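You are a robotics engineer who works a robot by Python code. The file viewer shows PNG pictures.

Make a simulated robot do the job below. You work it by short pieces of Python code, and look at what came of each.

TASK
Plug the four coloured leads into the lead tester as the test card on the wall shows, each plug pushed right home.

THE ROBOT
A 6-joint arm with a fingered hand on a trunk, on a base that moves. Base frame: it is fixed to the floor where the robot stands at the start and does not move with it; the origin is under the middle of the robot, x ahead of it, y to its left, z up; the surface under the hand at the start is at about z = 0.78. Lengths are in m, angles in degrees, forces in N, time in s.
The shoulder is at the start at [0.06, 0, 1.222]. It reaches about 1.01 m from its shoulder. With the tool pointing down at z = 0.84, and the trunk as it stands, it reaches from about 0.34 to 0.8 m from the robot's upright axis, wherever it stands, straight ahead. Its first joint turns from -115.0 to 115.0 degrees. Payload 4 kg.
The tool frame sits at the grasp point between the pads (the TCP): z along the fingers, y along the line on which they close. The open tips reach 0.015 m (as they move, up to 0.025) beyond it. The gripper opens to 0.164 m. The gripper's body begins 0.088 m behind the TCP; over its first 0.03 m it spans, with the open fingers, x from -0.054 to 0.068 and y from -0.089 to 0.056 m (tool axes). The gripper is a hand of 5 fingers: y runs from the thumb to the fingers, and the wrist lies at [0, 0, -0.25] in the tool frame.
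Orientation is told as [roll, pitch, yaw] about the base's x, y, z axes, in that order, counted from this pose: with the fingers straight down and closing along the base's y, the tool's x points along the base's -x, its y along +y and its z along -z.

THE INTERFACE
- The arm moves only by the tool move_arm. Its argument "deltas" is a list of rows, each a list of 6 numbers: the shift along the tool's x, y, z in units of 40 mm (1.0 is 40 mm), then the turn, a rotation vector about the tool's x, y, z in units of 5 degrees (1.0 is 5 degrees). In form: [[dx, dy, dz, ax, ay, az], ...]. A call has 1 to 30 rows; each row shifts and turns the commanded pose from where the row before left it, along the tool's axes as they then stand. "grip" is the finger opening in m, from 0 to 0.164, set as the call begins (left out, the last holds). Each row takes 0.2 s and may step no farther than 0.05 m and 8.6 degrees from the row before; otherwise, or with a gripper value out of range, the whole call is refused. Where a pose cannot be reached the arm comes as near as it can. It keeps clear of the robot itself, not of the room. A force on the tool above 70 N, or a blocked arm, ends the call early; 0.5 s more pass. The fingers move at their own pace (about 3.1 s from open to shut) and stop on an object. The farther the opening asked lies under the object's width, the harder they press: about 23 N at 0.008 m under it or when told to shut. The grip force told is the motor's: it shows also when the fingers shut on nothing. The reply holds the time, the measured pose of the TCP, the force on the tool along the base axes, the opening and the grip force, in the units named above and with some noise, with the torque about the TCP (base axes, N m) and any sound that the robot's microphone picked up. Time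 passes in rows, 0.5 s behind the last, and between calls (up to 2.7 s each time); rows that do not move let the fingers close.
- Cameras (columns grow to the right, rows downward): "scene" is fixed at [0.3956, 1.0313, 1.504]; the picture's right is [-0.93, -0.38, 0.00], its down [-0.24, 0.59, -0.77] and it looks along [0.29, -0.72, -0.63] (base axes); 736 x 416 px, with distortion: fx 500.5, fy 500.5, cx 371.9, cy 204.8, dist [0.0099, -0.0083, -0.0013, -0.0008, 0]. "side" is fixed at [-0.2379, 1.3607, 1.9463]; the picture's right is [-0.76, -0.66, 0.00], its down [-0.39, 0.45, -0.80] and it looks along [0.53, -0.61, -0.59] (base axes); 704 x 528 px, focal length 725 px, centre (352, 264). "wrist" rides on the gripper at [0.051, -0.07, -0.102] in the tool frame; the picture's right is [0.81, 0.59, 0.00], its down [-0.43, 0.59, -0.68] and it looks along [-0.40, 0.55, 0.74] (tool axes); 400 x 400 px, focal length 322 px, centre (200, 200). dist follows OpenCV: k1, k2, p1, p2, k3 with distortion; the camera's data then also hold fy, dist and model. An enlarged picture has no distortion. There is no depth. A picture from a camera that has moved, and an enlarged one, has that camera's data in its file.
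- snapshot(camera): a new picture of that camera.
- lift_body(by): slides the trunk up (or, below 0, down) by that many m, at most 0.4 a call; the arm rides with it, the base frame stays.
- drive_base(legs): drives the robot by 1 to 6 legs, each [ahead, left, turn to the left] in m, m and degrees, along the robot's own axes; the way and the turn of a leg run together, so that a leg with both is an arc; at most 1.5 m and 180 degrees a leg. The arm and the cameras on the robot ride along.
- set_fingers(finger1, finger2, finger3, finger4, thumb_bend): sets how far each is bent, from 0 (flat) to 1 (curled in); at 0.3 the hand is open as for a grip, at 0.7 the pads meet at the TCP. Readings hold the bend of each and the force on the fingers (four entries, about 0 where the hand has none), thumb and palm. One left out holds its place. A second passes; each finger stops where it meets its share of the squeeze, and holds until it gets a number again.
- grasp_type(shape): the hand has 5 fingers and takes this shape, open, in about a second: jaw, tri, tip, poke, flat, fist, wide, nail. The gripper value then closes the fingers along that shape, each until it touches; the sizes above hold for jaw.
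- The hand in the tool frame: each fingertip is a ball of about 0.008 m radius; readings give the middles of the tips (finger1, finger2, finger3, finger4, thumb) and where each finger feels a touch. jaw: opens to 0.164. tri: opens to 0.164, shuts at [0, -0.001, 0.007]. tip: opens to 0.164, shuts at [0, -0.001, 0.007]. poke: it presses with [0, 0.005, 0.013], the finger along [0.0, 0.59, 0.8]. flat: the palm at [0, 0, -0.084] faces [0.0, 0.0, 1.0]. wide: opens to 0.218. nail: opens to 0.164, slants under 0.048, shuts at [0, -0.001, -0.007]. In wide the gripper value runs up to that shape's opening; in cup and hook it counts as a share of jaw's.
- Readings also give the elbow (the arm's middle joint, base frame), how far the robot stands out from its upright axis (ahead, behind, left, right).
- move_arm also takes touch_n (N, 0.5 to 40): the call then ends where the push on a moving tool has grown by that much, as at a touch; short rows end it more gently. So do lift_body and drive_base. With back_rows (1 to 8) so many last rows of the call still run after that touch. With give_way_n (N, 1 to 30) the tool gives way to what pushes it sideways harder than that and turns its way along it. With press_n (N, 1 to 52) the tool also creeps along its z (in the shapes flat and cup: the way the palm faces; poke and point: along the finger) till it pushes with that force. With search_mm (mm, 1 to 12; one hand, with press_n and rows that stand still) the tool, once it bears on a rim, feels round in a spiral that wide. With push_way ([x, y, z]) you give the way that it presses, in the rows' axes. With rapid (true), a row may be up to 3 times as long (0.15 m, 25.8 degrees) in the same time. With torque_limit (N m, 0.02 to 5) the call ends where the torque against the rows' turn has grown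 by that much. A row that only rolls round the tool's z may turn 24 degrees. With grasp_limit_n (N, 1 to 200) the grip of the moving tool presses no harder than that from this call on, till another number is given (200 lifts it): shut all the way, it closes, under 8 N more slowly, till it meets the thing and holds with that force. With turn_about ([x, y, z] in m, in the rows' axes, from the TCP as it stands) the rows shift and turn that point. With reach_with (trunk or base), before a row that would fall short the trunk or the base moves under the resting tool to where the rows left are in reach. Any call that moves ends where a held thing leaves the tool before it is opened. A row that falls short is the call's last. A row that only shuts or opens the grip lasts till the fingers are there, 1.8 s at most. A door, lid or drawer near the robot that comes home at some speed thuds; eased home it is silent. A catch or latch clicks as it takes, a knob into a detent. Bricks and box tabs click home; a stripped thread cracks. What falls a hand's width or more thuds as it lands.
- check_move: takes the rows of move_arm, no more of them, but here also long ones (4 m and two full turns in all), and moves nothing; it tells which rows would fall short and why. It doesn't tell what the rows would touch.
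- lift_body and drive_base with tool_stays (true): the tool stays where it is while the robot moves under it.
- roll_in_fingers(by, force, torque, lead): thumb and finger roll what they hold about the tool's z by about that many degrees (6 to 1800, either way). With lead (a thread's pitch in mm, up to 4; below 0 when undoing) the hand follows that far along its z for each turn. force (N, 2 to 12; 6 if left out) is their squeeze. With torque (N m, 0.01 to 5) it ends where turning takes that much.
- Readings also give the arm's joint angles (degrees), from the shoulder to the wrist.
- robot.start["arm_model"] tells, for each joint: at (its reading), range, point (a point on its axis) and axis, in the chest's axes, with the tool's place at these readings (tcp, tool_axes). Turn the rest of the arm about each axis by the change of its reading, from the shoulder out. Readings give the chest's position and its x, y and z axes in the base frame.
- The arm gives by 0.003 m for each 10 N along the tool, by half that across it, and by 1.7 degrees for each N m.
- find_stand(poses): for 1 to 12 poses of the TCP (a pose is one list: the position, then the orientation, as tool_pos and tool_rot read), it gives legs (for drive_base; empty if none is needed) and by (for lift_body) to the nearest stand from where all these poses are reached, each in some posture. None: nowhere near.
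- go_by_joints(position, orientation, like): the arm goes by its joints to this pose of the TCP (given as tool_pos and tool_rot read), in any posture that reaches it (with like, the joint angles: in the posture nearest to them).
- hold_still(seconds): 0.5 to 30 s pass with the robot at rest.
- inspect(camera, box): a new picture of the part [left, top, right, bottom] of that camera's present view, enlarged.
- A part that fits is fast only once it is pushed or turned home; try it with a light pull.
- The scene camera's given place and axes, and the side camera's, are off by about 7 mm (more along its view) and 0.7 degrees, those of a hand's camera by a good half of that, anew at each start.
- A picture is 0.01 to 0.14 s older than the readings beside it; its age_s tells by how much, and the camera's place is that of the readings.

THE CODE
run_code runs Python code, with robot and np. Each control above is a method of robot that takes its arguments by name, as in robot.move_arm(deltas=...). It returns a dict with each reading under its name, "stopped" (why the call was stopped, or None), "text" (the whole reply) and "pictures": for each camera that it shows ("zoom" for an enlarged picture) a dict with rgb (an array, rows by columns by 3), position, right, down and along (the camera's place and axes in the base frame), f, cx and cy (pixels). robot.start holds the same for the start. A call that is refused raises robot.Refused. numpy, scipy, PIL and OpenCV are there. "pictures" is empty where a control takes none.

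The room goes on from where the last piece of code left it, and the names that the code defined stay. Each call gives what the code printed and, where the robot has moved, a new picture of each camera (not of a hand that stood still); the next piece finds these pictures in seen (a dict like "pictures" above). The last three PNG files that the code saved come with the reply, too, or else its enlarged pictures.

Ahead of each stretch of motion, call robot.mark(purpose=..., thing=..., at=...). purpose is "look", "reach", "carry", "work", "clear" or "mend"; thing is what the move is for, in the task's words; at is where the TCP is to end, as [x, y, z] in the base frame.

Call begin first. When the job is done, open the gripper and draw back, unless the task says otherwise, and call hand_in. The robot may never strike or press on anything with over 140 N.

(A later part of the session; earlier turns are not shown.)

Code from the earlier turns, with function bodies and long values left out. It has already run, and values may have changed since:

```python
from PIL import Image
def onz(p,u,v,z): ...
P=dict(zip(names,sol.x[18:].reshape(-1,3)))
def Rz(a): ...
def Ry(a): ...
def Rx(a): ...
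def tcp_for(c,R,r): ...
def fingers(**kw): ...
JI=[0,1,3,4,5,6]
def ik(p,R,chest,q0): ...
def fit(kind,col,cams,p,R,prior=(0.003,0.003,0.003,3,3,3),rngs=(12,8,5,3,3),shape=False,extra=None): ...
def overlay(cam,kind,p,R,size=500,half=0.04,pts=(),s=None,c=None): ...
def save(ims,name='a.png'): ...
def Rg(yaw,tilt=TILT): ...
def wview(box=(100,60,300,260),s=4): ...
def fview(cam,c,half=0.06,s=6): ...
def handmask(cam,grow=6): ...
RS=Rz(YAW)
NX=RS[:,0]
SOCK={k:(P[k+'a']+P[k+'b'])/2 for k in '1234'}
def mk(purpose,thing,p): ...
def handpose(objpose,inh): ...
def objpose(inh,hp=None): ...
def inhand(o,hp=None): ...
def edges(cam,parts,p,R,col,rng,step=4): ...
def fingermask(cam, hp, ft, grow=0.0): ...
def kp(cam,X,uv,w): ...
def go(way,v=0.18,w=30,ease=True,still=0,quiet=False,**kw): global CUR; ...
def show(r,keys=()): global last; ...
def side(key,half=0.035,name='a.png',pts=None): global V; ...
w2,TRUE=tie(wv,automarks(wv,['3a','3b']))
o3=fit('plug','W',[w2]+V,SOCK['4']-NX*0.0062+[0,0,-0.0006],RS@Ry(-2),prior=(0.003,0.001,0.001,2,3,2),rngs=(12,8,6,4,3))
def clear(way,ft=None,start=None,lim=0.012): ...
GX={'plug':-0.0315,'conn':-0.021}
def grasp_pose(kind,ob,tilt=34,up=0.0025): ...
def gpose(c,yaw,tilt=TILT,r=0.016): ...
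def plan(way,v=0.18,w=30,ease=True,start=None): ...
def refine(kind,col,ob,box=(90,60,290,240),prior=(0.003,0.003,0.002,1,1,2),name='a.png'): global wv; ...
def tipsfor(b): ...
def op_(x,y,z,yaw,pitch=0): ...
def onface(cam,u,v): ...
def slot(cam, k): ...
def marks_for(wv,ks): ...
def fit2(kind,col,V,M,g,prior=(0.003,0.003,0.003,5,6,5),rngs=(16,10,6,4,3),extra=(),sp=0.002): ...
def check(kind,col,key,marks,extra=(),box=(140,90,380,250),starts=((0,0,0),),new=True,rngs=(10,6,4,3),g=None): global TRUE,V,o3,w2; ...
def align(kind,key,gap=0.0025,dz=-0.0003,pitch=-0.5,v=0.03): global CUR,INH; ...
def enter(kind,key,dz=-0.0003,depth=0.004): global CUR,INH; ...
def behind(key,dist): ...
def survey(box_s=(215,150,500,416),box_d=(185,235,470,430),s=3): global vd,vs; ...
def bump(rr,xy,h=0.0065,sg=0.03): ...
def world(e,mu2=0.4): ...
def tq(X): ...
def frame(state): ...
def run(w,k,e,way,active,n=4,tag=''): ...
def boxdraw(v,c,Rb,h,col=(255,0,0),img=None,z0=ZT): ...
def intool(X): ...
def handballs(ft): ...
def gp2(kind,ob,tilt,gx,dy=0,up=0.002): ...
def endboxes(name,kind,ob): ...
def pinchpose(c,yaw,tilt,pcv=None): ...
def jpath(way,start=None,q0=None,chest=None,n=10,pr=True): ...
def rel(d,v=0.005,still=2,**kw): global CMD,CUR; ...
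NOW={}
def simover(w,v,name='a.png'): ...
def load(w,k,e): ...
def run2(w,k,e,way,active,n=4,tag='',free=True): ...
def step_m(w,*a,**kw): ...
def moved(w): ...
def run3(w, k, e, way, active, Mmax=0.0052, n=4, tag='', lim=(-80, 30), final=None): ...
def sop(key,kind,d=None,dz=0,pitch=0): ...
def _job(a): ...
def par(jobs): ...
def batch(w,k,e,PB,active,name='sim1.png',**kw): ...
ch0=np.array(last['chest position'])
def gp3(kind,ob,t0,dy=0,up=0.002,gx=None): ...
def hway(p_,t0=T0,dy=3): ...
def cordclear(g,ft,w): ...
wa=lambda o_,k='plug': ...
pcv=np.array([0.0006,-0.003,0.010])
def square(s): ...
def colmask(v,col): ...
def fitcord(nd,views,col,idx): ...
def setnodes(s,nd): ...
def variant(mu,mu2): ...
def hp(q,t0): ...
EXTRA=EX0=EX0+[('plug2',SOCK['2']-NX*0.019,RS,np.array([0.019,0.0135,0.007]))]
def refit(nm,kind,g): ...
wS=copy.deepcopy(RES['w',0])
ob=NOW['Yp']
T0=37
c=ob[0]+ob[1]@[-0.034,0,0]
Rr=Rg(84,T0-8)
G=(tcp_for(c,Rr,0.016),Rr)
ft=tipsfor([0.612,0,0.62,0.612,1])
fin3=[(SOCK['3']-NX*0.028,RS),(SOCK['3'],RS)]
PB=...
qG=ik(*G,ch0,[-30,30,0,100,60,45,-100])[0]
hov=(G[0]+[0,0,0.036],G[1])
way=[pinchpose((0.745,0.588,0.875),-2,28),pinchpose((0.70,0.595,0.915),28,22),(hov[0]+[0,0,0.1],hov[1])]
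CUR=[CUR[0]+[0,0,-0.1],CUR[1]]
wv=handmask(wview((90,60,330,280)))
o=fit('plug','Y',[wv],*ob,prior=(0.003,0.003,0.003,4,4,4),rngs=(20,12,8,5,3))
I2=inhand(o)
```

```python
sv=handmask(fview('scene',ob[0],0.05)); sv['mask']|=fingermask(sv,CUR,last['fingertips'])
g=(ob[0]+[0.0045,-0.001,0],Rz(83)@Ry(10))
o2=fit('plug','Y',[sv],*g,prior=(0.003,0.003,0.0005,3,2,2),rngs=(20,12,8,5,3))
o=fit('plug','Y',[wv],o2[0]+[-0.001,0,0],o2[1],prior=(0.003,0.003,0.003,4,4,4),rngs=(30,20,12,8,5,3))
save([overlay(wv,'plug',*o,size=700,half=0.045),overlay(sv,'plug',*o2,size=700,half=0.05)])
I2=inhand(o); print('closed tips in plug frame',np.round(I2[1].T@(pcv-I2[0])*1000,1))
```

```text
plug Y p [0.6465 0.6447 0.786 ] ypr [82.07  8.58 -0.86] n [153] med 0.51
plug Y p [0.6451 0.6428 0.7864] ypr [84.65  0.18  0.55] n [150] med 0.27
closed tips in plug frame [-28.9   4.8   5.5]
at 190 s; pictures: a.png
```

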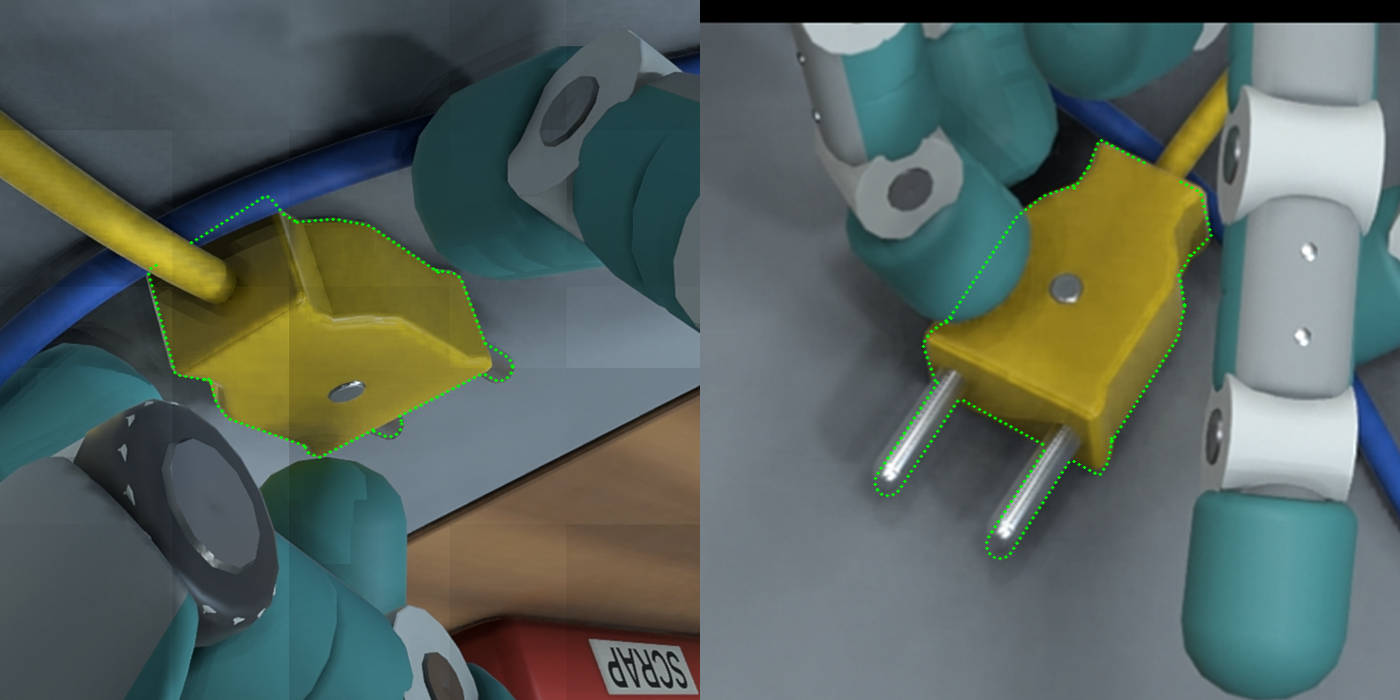

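```python
wf=wview((0,0,400,400),2); m=colmask(wf,'B'); ys,xs=np.nonzero(m); pts=[]
for u in range(260,800,25):
    vv=ys[(xs==u)&(ys<400)]
    if len(vv)>6: X=onz(wf,u,np.median(vv),0.7823); pts.append(o[1].T@(X-o[0]))
print(np.round(np.array(pts)[:,:2]*1000,1).tolist())
ft=np.array(last['fingertips']); print('tips',[np.round(I2[1].T@(ft[i]-I2[0])*1000,1) for i in(0,3,2)])
Image.fromarray(wf['rgb']).save('a.png')
```

```text
cam-based tool pos [0.6402 0.6139 0.8037] reading [0.6406, 0.6128, 0.8032] CUR [0.6381 0.6122 0.8022]
[[-44.3, -18.7], [-44.3, -11.1], [-43.2, 2.3], [-42.0, 8.2], [-40.1, 13.5], [-37.7, 18.5], [-19.7, 52.7], [-14.6, 57.0], [-11.8, 62.0], [-9.3, 67.2], [-7.9, 72.4], [-7.2, 77.7], [-7.1, 82.9], [-7.5, 87.9], [-8.0, 92.8]]
tips [array([-36.4,  31.6,   5.7]), array([-35.7, -22.6,   5.3]), array([-11.2,  -9.5,  18.9])]
at 190 s; pictures: a.png
```

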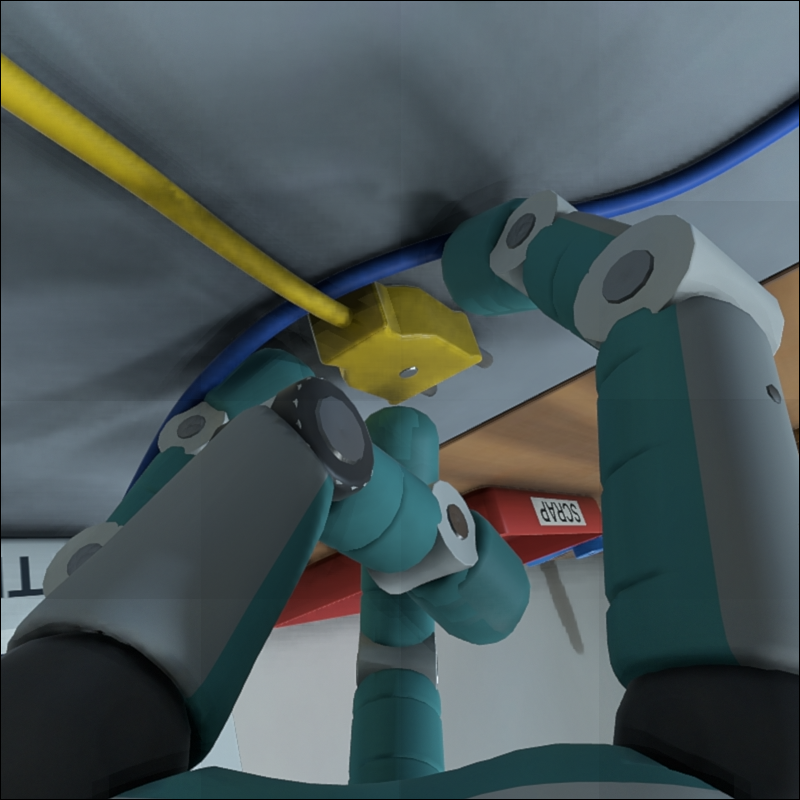

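```python
tipv=np.array([0.0003,-0.009,0.0065]); tw=CUR[0]+CUR[1]@tipv
Rn=Rg(84.6,34); tgt=(tw+o[1]@[-0.0012,-0.0046,-0.0008]-Rn@tipv,Rn)
go([tgt],v=0.02,w=12,quiet=True)
fingers(finger1=0.72,finger4=0.72,finger3=0.0)
wv=handmask(wview((120,90,300,250))); wv['k']=1.5
for d in (0.002,0.005):
    o1=fit('plug','Y',[wv],o[0]+o[1]@[d,0,0],o[1],prior=(0.003,0.003,0.002,3,3,3),rngs=(30,20,12,8,5,3))
    ft=np.array(last['fingertips']); I2=inhand(o1); print('tips',[np.round(I2[1].T@(ft[i]-I2[0])*1000,1) for i in(0,3)])
save([overlay(wv,'plug',*o1,size=700,half=0.045),overlay(fview('scene',ob[0],0.05),'plug',*o1,size=700,half=0.05)])
```

```text
time 191.1 | tool_pos [0.6433, 0.61, 0.8035] | contact_force [0.3, -0.1, -0.4] | finger forces [0.1, 0.0, 0.0, 0.0, 0.1, 0.1] | joint angles [-16.4, 29.2, 0.0, 108.0, 51.6, 41.4, -107.8] | stopped None
rows 5 err mm [0.9 0.3 1.7] deg [-0.2   0.02 -0.3 ] pinch tips [0.0273, -0.0095, 0.0058] [-0.0266, -0.0091, 0.0077]
time 192.3 | tool_pos [0.6434, 0.6099, 0.8036] | contact_force [0.6, -0.4, 1.8] | opening 0.0463 | gripper_force 3.7 | bend [0.64, 0.02, 0.42, 0.66, 0.99] | finger forces [3.0, 0.0, 0.0, 3.5, 0.0, 0.0] | fingertips [[0.0173, -0.0036, 0.0099], [0.0693, 0.0952, -0.0112], [-0.0376, 0.0518, 0.0124], [-0.0129, -0.0032, 0.0089], [-0.0003, 0.0284, -0.0405]] | stopped None | *mean force [-0.8, 0.04, 0.8] | *touch [[0.0107, -0.0029, 0.0101], None, None, [-0.0086, -0.0028, 0.01], None]
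cam-based tool pos [0.644  0.6108 0.8037] reading [0.6434, 0.6099, 0.8036] CUR [0.6424 0.6097 0.8018]
plug Y p [0.6442 0.6464 0.7881] ypr [86.79  0.44 -4.12] n [74] med 0.95
tips [array([-33.5,  16.7,   4.4]), array([-34.9, -13.5,   3.3])]
plug Y p [0.645  0.6481 0.7876] ypr [87.43 -0.29 -4.48] n [72] med 0.5
tips [array([-35.1,  17.6,   5.5]), array([-36.8, -12.5,   4.2])]
at 192 s; pictures: scene, wrist, side, a.png
```

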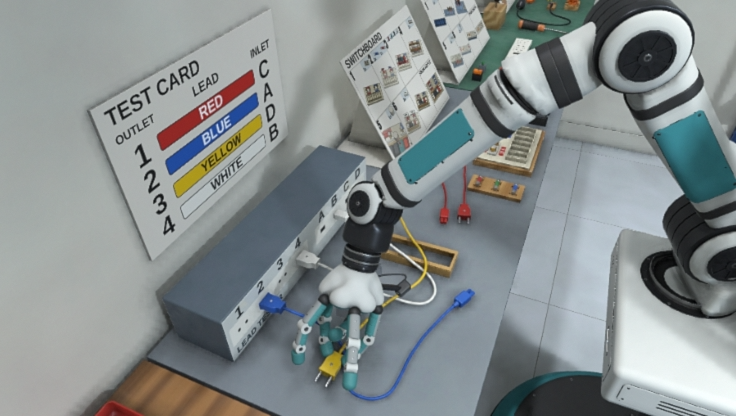

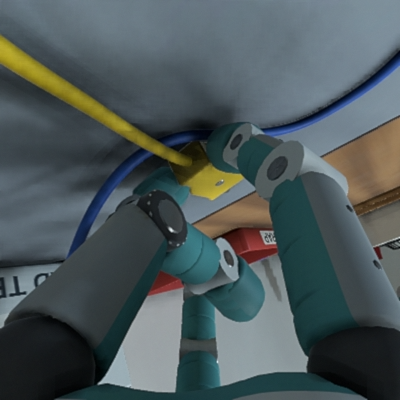

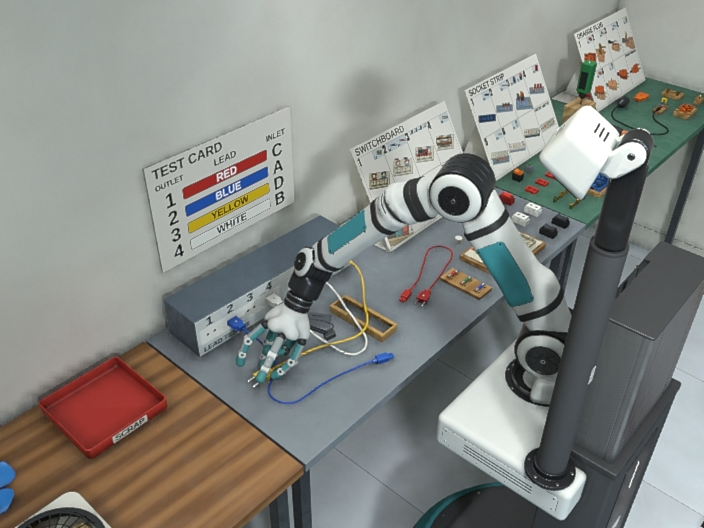

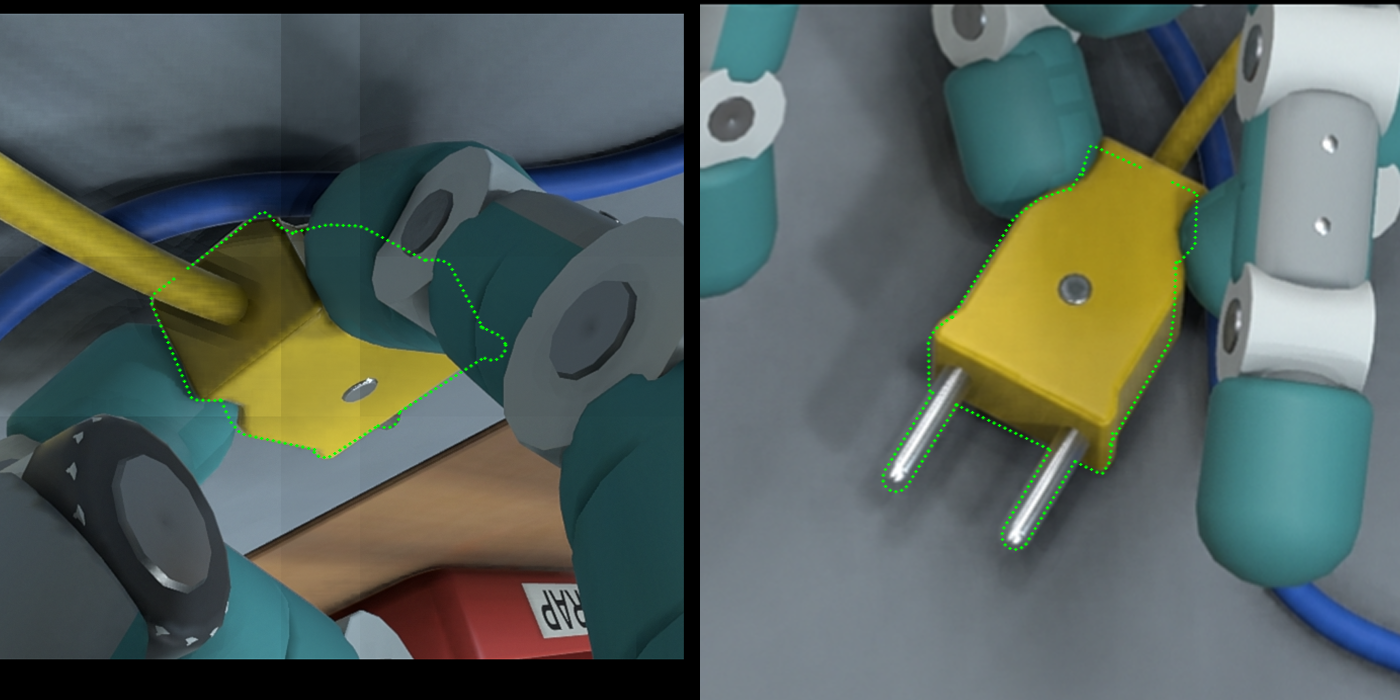

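```python
tgt=(CUR[0]+Rz(85)@[0.007,0,-0.0034],CUR[1])
go([(CUR[0]+Rz(85)@[0.005,0,-0.0008],CUR[1]),tgt],v=0.015,quiet=True,touch_n=8)
fingers(finger1=0.72,finger4=0.72)
wv=handmask(wview((120,90,300,250))); wv['k']=1.5
for d in (0.0055,0.007):
    o=fit('plug','Y',[wv],np.r_[(o1[0]+o1[1]@[d,0,0])[:2],0.7855],Rz(86),prior=(0.003,0.003,0.002,3,3,3),rngs=(30,20,12,8,5,3))
    ft=np.array(last['fingertips']); I2=inhand(o); print('tips',[np.round(I2[1].T@(ft[i]-I2[0])*1000,1) for i in(0,3)])
save([overlay(wv,'plug',*o,size=700,half=0.045),overlay(fview('scene',ob[0],0.05),'plug',*o,size=700,half=0.05)])
```

```text
time 193.5 | tool_pos [0.644, 0.6181, 0.8022] | contact_force [0.4, -1.0, 0.5] | finger forces [5.8, 0.0, 0.0, 5.9, 0.0, 0.1] | joint angles [-17.1, 29.7, 0.0, 107.6, 51.9, 41.0, -107.4] | stopped None | *touch [[0.0099, -0.0031, 0.0089], None, None, [-0.0081, -0.0032, 0.0096], None]
rows 5 err mm [1.  1.4 3.8] deg [-0.2   0.02 -0.3 ] pinch tips [0.0149, -0.0034, 0.0089] [-0.0138, -0.0031, 0.0092]
time 194.4 | tool_pos [0.6439, 0.6183, 0.802] | contact_force [0.9, 0.4, 0.9] | opening 0.0445 | gripper_force 7.3 | bend [0.65, 0.02, 0.08, 0.66, 1.0] | finger forces [7.5, 0.0, 0.0, 7.6, 0.0, 0.0] | fingertips [[0.0148, -0.0029, 0.0093], [0.0693, 0.0952, -0.0112], [-0.0681, 0.0943, -0.0106], [-0.0134, -0.0017, 0.0089], [-0.0003, 0.0284, -0.0405]] | stopped None | *mean force [0.04, -0.36, 0.9] | *touch [[0.0106, -0.0014, 0.0091], None, None, [-0.0089, -0.0019, 0.0092], None]
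cam-based tool pos [0.644  0.6175 0.8007] reading [0.6439, 0.6183, 0.802] CUR [0.643  0.6167 0.7984]
plug Y p [0.6457 0.6536 0.7864] ypr [86.24 -0.69 -1.95] n [64] med 0.31
tips [array([-33.8,  14.8,   3.5]), array([-33.8, -13.4,   3.5])]
plug Y p [0.646  0.6542 0.7862] ypr [86.1  -0.66 -2.17] n [67] med 0.41
tips [array([-34.4,  15. ,   3.7]), array([-34.4, -13.3,   3.7])]
at 194 s; pictures: scene, wrist, side, a.png
```

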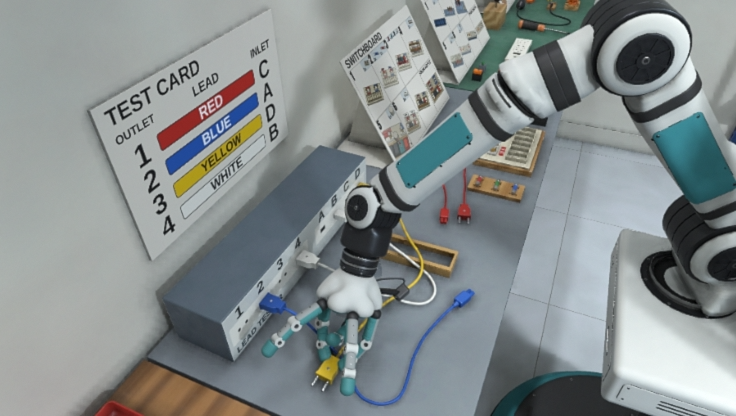

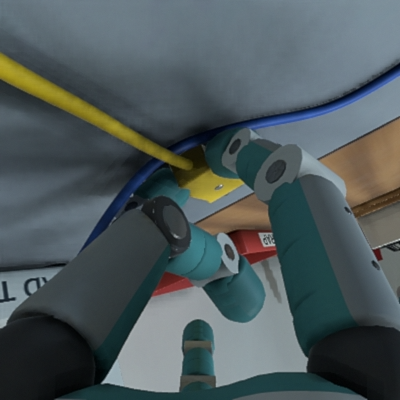

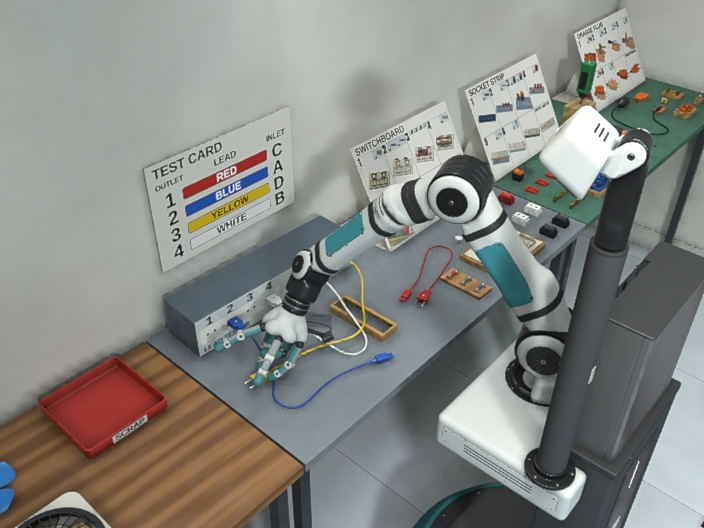

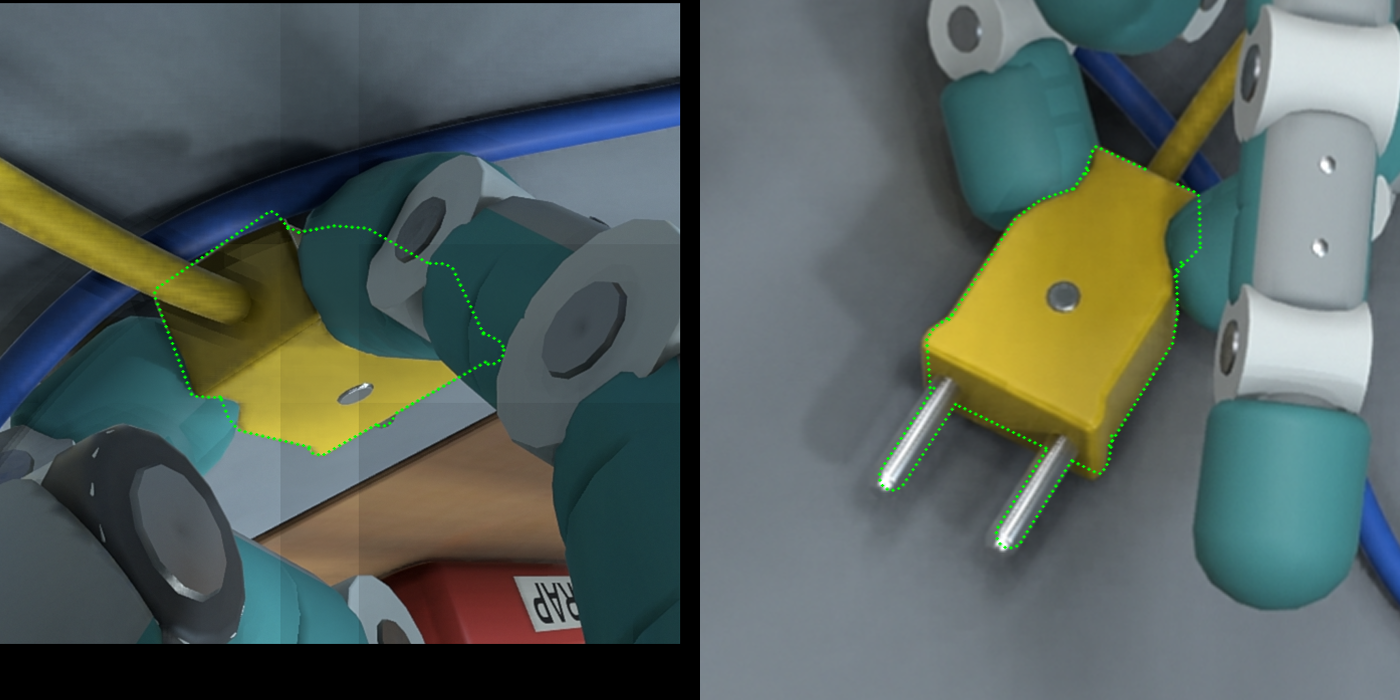

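```python
INH=inhand(o)
def ohp(q,kind='plug'):
    q=(list(q)+[0])[:6]; R=Rz(q[3])@Ry(q[4])@Rx(q[5]); return handpose((np.array(q[:3])-R@[GX[kind],0,0],R),INH)
way=[ohp(q) for q in [(0.645,0.62,0.825,82,0),(0.675,0.60,0.868,58,-3),(0.705,0.562,0.878,30,-1),(0.72,0.536,0.862,8,-1),sop('3','plug',0.030,0.001,-1)]]
Q=jpath(way,n=10); clear(way,lim=0.015)
mk('carry','yellow lead plug to outlet 3',way[-1][0])
go(way,v=0.09,w=24)
check('plug','Y','3',['1a','1b'],starts=[(0,0,0),(0,-5,0)],box=(140,60,400,250))
```

```text
[ -17   30  107   51   41 -106] 
[-17  24 109  48  41 -94] 
[-17  20 111  50  37 -87] 
[-17  18 113  51  31 -80] 
[-18  17 114  46  25 -66] 
[-19  16 114  36  21 -47] 
[-20  15 114  19  17 -22] 
[-21  16 115  -3  15   8] 
[-23  18 114 -27  17  41] 
[-25  22 112 -46  20  70] 
clearance mm {'table/f1': 5.0, 'table/f4': 5.6, 'tester/f3': 14.4}
time 199.1 | tool_pos [0.7231, 0.5327, 0.8475] | contact_force [-0.4, -0.7, 0.0] | finger forces [7.3, 0.0, 0.0, 7.4, 0.0, 0.0] | joint angles [-25.2, 21.8, 0.0, 111.8, -45.0, 20.6, 69.3] | stopped None | *touch [[0.0104, -0.0018, 0.009], None, None, [-0.0081, -0.0027, 0.0094], None]
rows 22 err mm [1.6 1.5 0.3] deg [ 0.13  0.17 -0.  ] pinch tips [0.0148, -0.0029, 0.0093] [-0.0134, -0.0017, 0.0089]
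cam-based tool pos [0.7222 0.5322 0.8463] reading [0.7231, 0.5327, 0.8475] CUR [0.7221 0.5318 0.8473]
mark out 1a
mark out 1b
(0, 0, 0) tip rel mm [-11.2  -1.1   0. ] [ 0.7 -0.5 -1.4] inl 119 [69, 38, 36] hand [-1.3 -2.2 -1.1]
(0, -5, 0) tip rel mm [-12.9  -1.9   3.2] [ 1.2 -0.4 -0. ] inl 82 [57, 29, 38] hand [-1.9 -3.9  1.5]
at 199 s; pictures: scene, wrist, side, a.png
```

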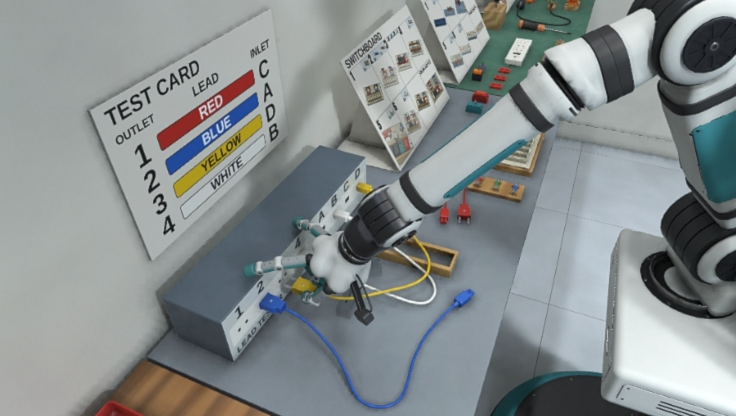

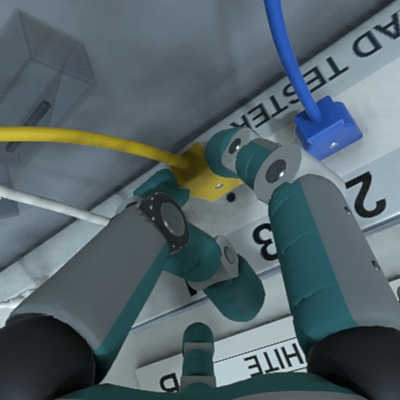

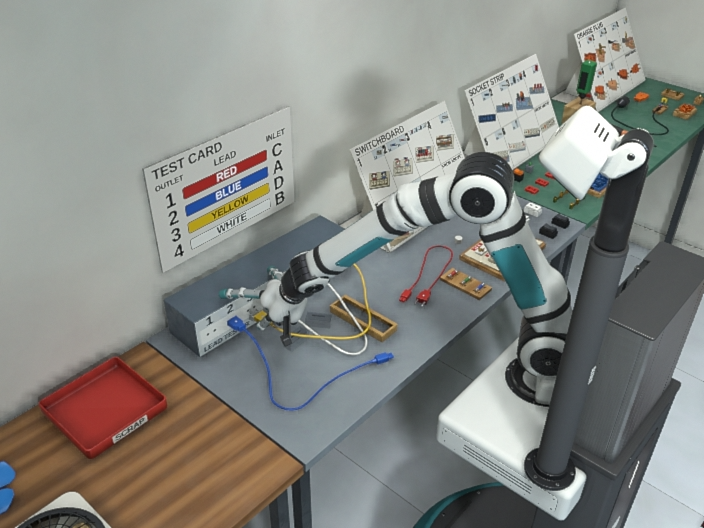

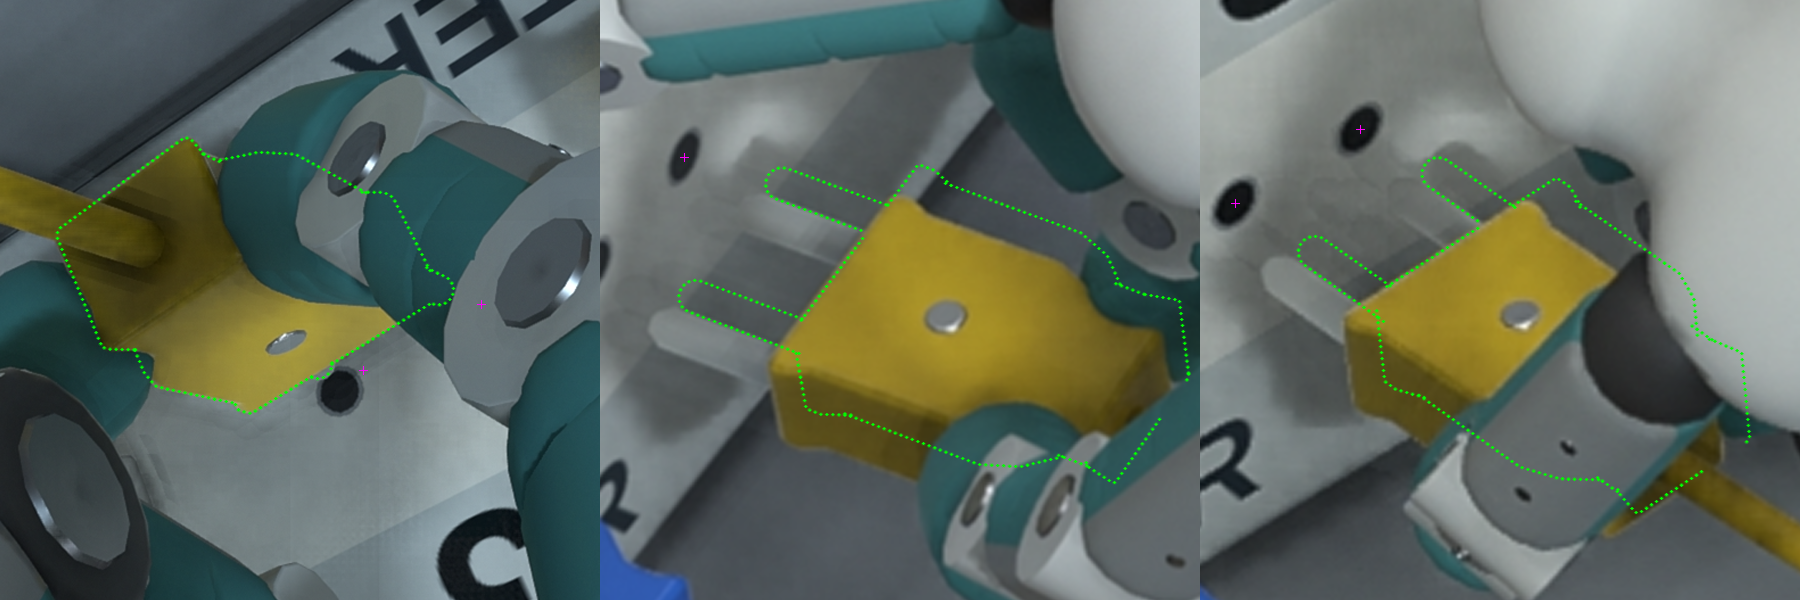

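```python
print(P['3a'],P['3b'])
hole='3a' if P['3a'][1]<P['3b'][1] else '3b'
g=objpose(INH)
check('plug','Y','3',[hole],starts=[(0,0,0)],new=False,g=(g[0]+[0,0.003,0],g[1]),rngs=(16,10,6,4,3))
```

```text
[0.7896 0.5371 0.8338] [0.7886 0.5182 0.8338]
(0, 0, 0) tip rel mm [-10.7   3.4  -1.1] [ 0.8 -0.3 -1.5] inl 172 [68, 106, 73] hand [-0.1  1.9 -2.3]
at 199 s; pictures: a.png
```

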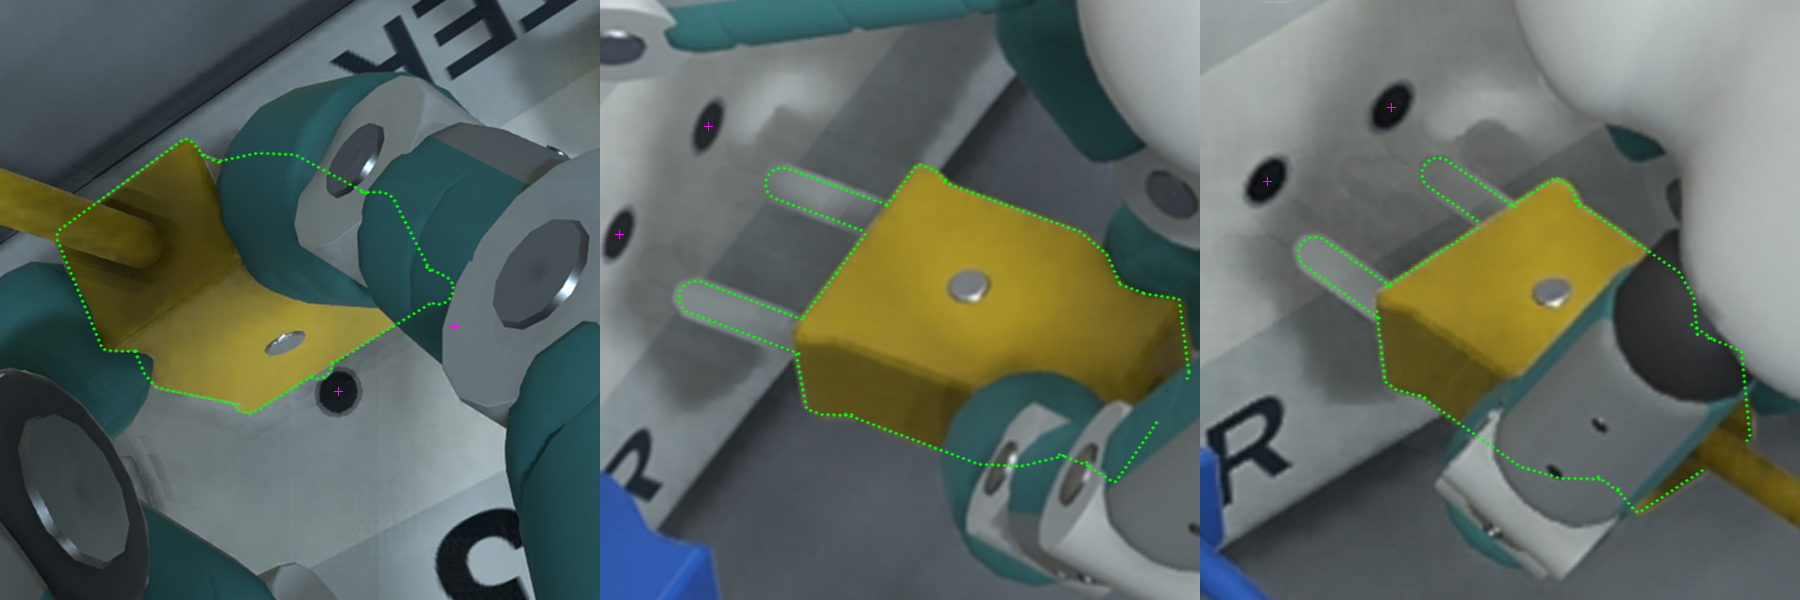

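```python
mk('work','yellow lead plug into outlet 3',handpose((SOCK['3'],RS),inhand(o3,TRUE))[0])
align('plug','3',pitch=-0.3,dz=0)
check('plug','Y','3',[],rngs=(14,10,6,4,3))
```

```text
clearance mm {'tester/f3': 11.2, 'plug2/f1': 6.7, 'plug4/f4': 6.8}
time 200.1 | tool_pos [0.7316, 0.5293, 0.8487] | contact_force [0.2, 0.0, -0.6] | finger forces [7.3, 0.0, 0.0, 7.4, 0.0, 0.0] | joint angles [-24.2, 22.2, 0.0, 111.2, -43.4, 19.5, 68.4] | stopped None | *touch [[0.0104, -0.0017, 0.0087], None, None, [-0.0093, -0.0013, 0.0095], None]
rows 4 err mm [ 1.6 -1.   2.6] deg [-0.03 -0.12  0.08] pinch tips [0.0148, -0.0029, 0.0093] [-0.0134, -0.0017, 0.0089]
cam-based tool pos [0.7297 0.5292 0.8486] reading [0.7316, 0.5293, 0.8487] CUR [0.73   0.5303 0.8461]
(0, 0, 0) tip rel mm [-2.9 -0.1  0.2] [ 0.2 -0.3 -0.1] inl 179 [68, 105, 71] hand [-0.4 -0.2  0.2]
at 200 s; pictures: scene, wrist, side, a.png
```

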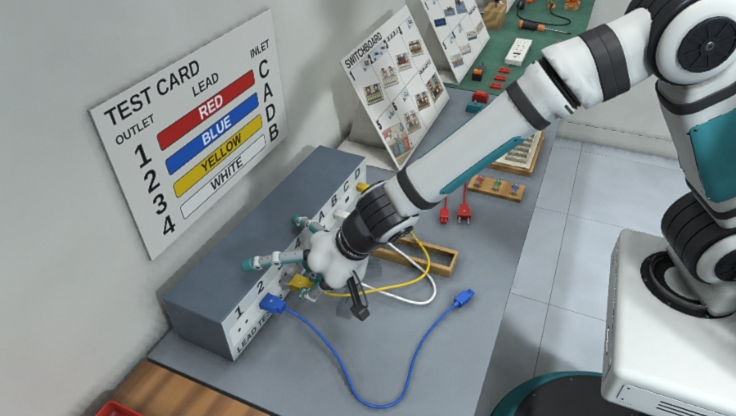

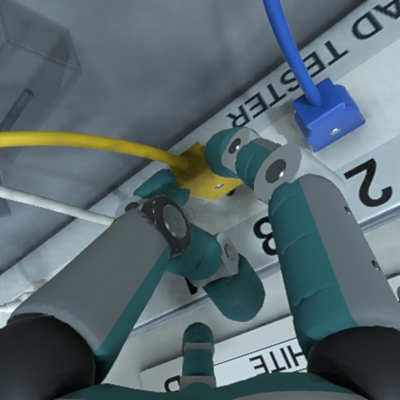

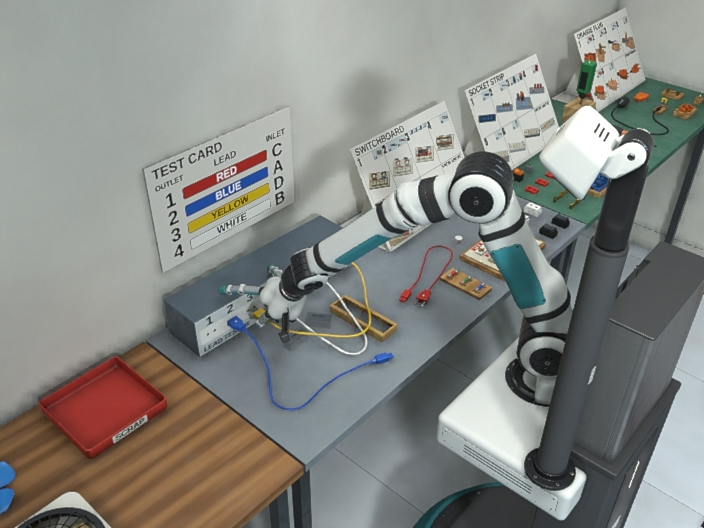

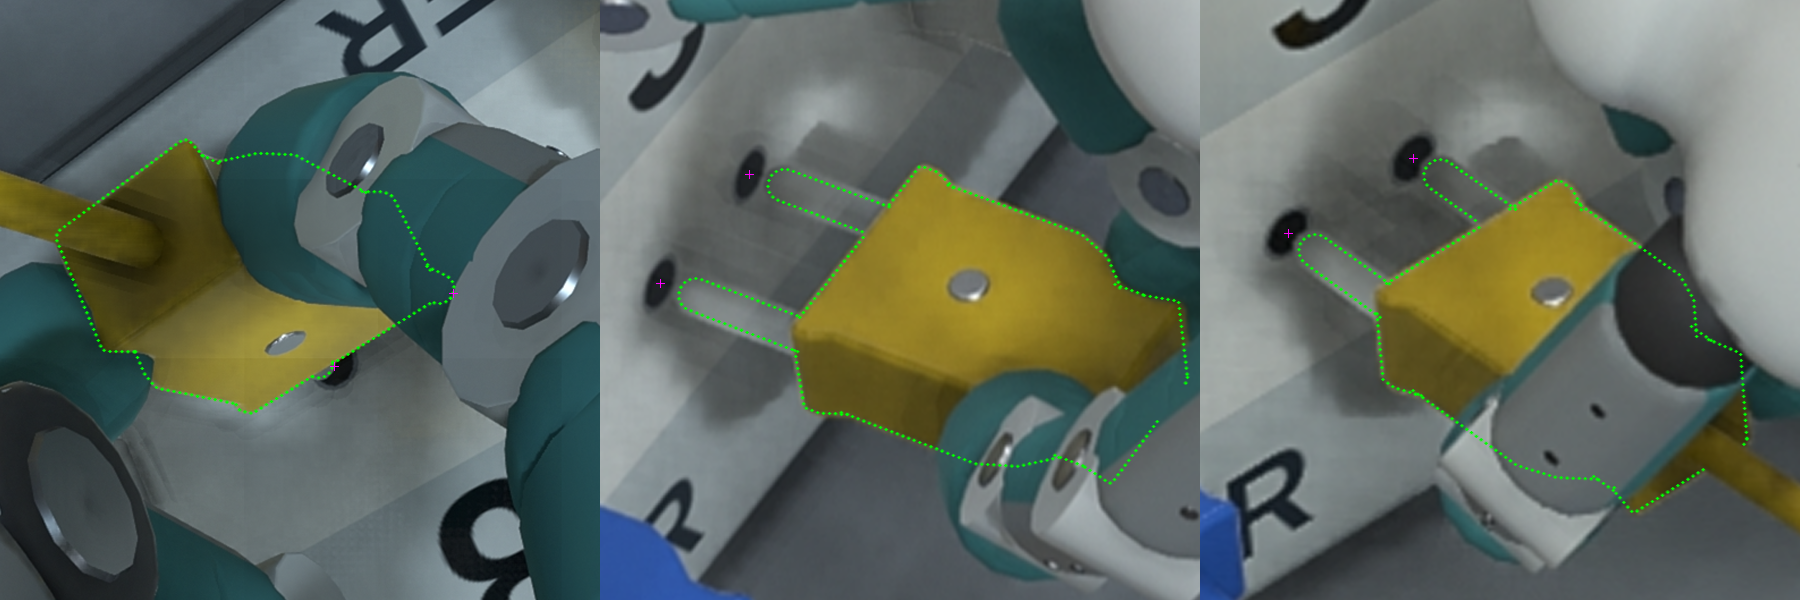

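```python
r=enter('plug','3',depth=0.004,dz=0)
CMD=[CUR[0].copy(),CUR[1]]
if not r['stopped'] and abs(r['contact_force'][0])<2.5:
    p0=CMD[0].copy(); t=p0+RS@[0.0275,0,0.0032]
    r=go([(p0+RS@[0.006,0,0.0002],CMD[1]),(t,CMD[1])],v=0.014,ease=False,quiet=True,still=2,touch_n=24); CMD=[t,CMD[1]]; CUR=[t.copy(),CMD[1]]
side('3')
```

```text
time 201.4 | tool_pos [0.7372, 0.5288, 0.8488] | contact_force [-0.6, 0.4, 0.2] | finger forces [7.4, 0.0, 0.0, 7.4, 0.0, 0.1] | joint angles [-23.8, 23.0, 0.0, 110.0, -42.3, 19.7, 67.0] | stopped None | *touch [[0.0109, -0.0024, 0.0095], None, None, [-0.0073, -0.0017, 0.0093], None]
rows 4 err mm [ 0.7 -1.   2.7] deg [-0.02 -0.11  0.07] pinch tips [0.0148, -0.0029, 0.0093] [-0.0134, -0.0017, 0.0089]
time 204.2 | tool_pos [0.7585, 0.5277, 0.8537] | contact_force [-13.1, 0.7, 1.4] | finger forces [10.5, 0.0, 0.1, 11.3, 0.0, 0.0] | joint angles [-22.7, 25.5, 0.0, 105.3, -36.6, 21.1, 60.1] | stopped None | *mean force [-13.37, 0.2, 1.81] | *touch [[0.0103, -0.0069, 0.0097], None, None, [-0.0094, -0.0076, 0.0099], None] | *heard snap
rows 12 err mm [-5.4 -0.6  4.4] deg [-0.07  0.4   0.1 ] pinch tips [0.0151, -0.01, 0.0086] [-0.0142, -0.0072, 0.0086]
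cam-based tool pos [0.7589 0.5282 0.853 ] reading [0.7585, 0.5277, 0.8537] CUR [0.7639 0.5283 0.8493]
at 204 s; pictures: scene, wrist, side, a.png, b.png
```

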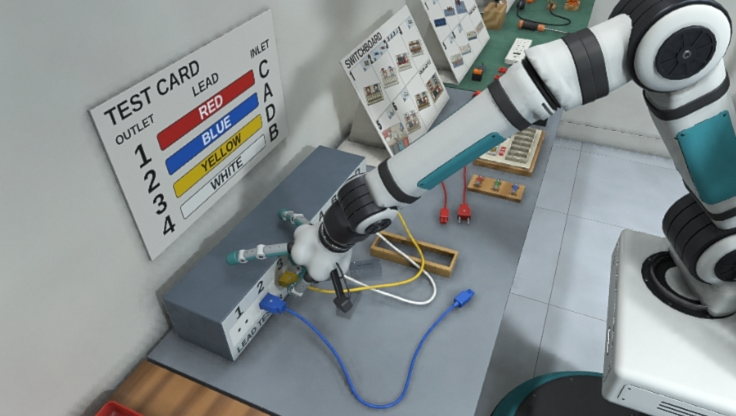

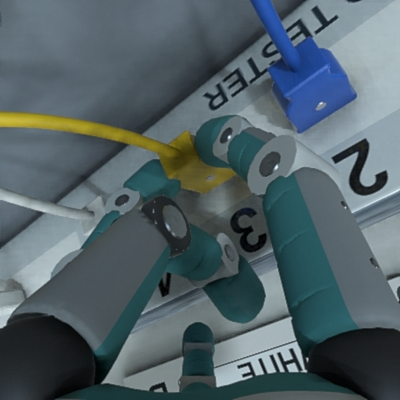

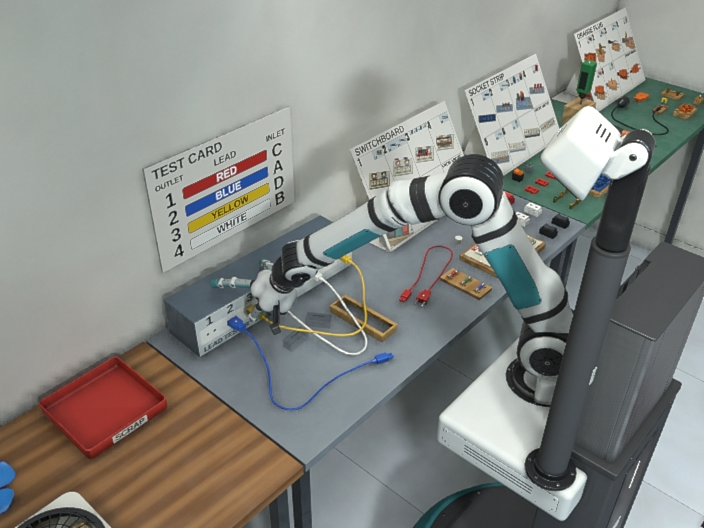

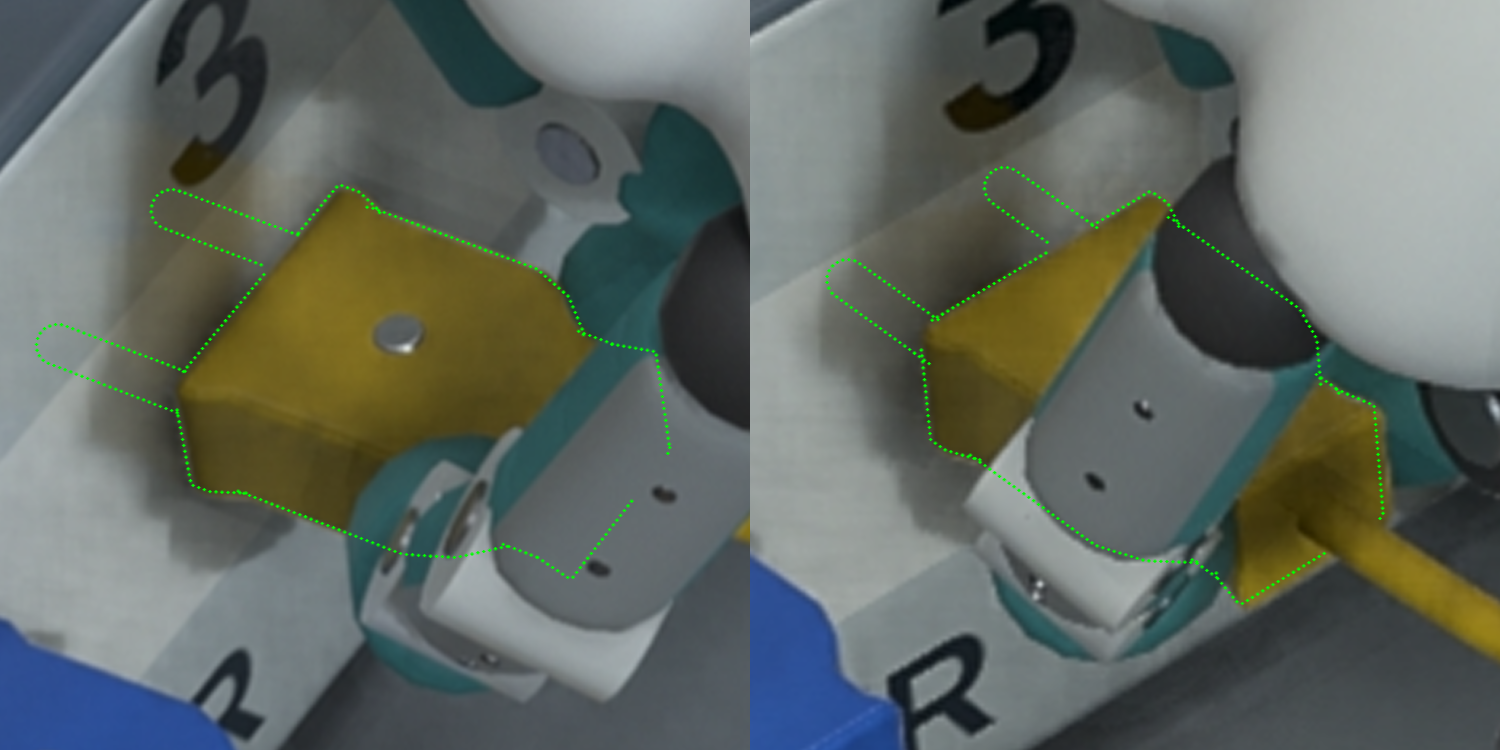

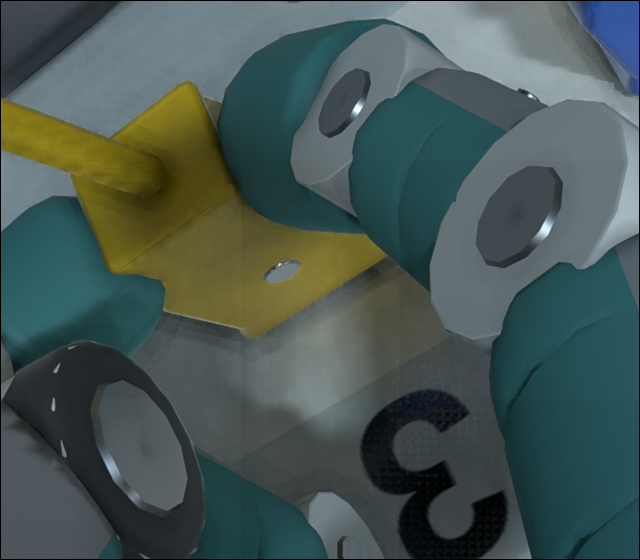

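```python
mk('work','yellow lead plug: light pull',CMD[0]-NX*0.014)
r=rel([-0.0142,0,-0.0026],v=0.03)
clear([(CUR[0]+[-0.01,0,0.04],CUR[1])],tipsfor([0.615,0,0,0.615,1]))
mk('clear','yellow lead plug',CMD[0])
fingers(finger1=0.616,finger4=0.616)
side('3',name='c.png')
EXTRA=EX0=EX0+[('plug3',SOCK['3']-NX*0.019,RS,np.array([0.019,0.0135,0.007]))]
survey(s=4)
```

```text
time 205.6 | tool_pos [0.7513, 0.5277, 0.8492] | contact_force [4.0, 0.4, -2.3] | finger forces [6.4, 0.0, 0.0, 6.2, 0.0, 0.0] | joint angles [-23.1, 24.4, 0.0, 107.6, -40.3, 19.9, 64.3] | stopped None | *mean force [3.68, 0.04, -1.96] | *touch [[0.0105, -0.0028, 0.0084], None, None, [-0.0079, -0.002, 0.009], None]
rows 5 err mm [ 1.5 -1.3  2.5] deg [-0.03 -0.21  0.06] pinch tips [0.0155, -0.0027, 0.0086] [-0.0131, -0.0021, 0.0093]
[] F socket axes [ 3.7  0.2 -2. ]
clearance mm {'plug4/f4': 8.5, 'plug2/f1': 7.8}
time 206.8 | tool_pos [0.7493, 0.527, 0.8495] | contact_force [0.3, -0.2, -0.1] | opening 0.0504 | gripper_force 0.1 | bend [0.61, 0.02, 0.04, 0.61, 1.0] | finger forces [0.0, 0.0, 0.0, 0.1, 0.0, 0.1] | fingertips [[0.0252, -0.0076, 0.0069], [0.0693, 0.0952, -0.0112], [-0.0683, 0.0952, -0.0102], [-0.0249, -0.0079, 0.0074], [-0.0003, 0.0281, -0.0413]] | stopped None | *mean force [0.84, 0.05, -0.44]
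cam-based tool pos [0.7497 0.5268 0.8494] reading [0.7493, 0.527, 0.8495] CUR [0.7498 0.529  0.8467]
at 207 s; pictures: scene, wrist, side, c.png, a.png, b.png
```

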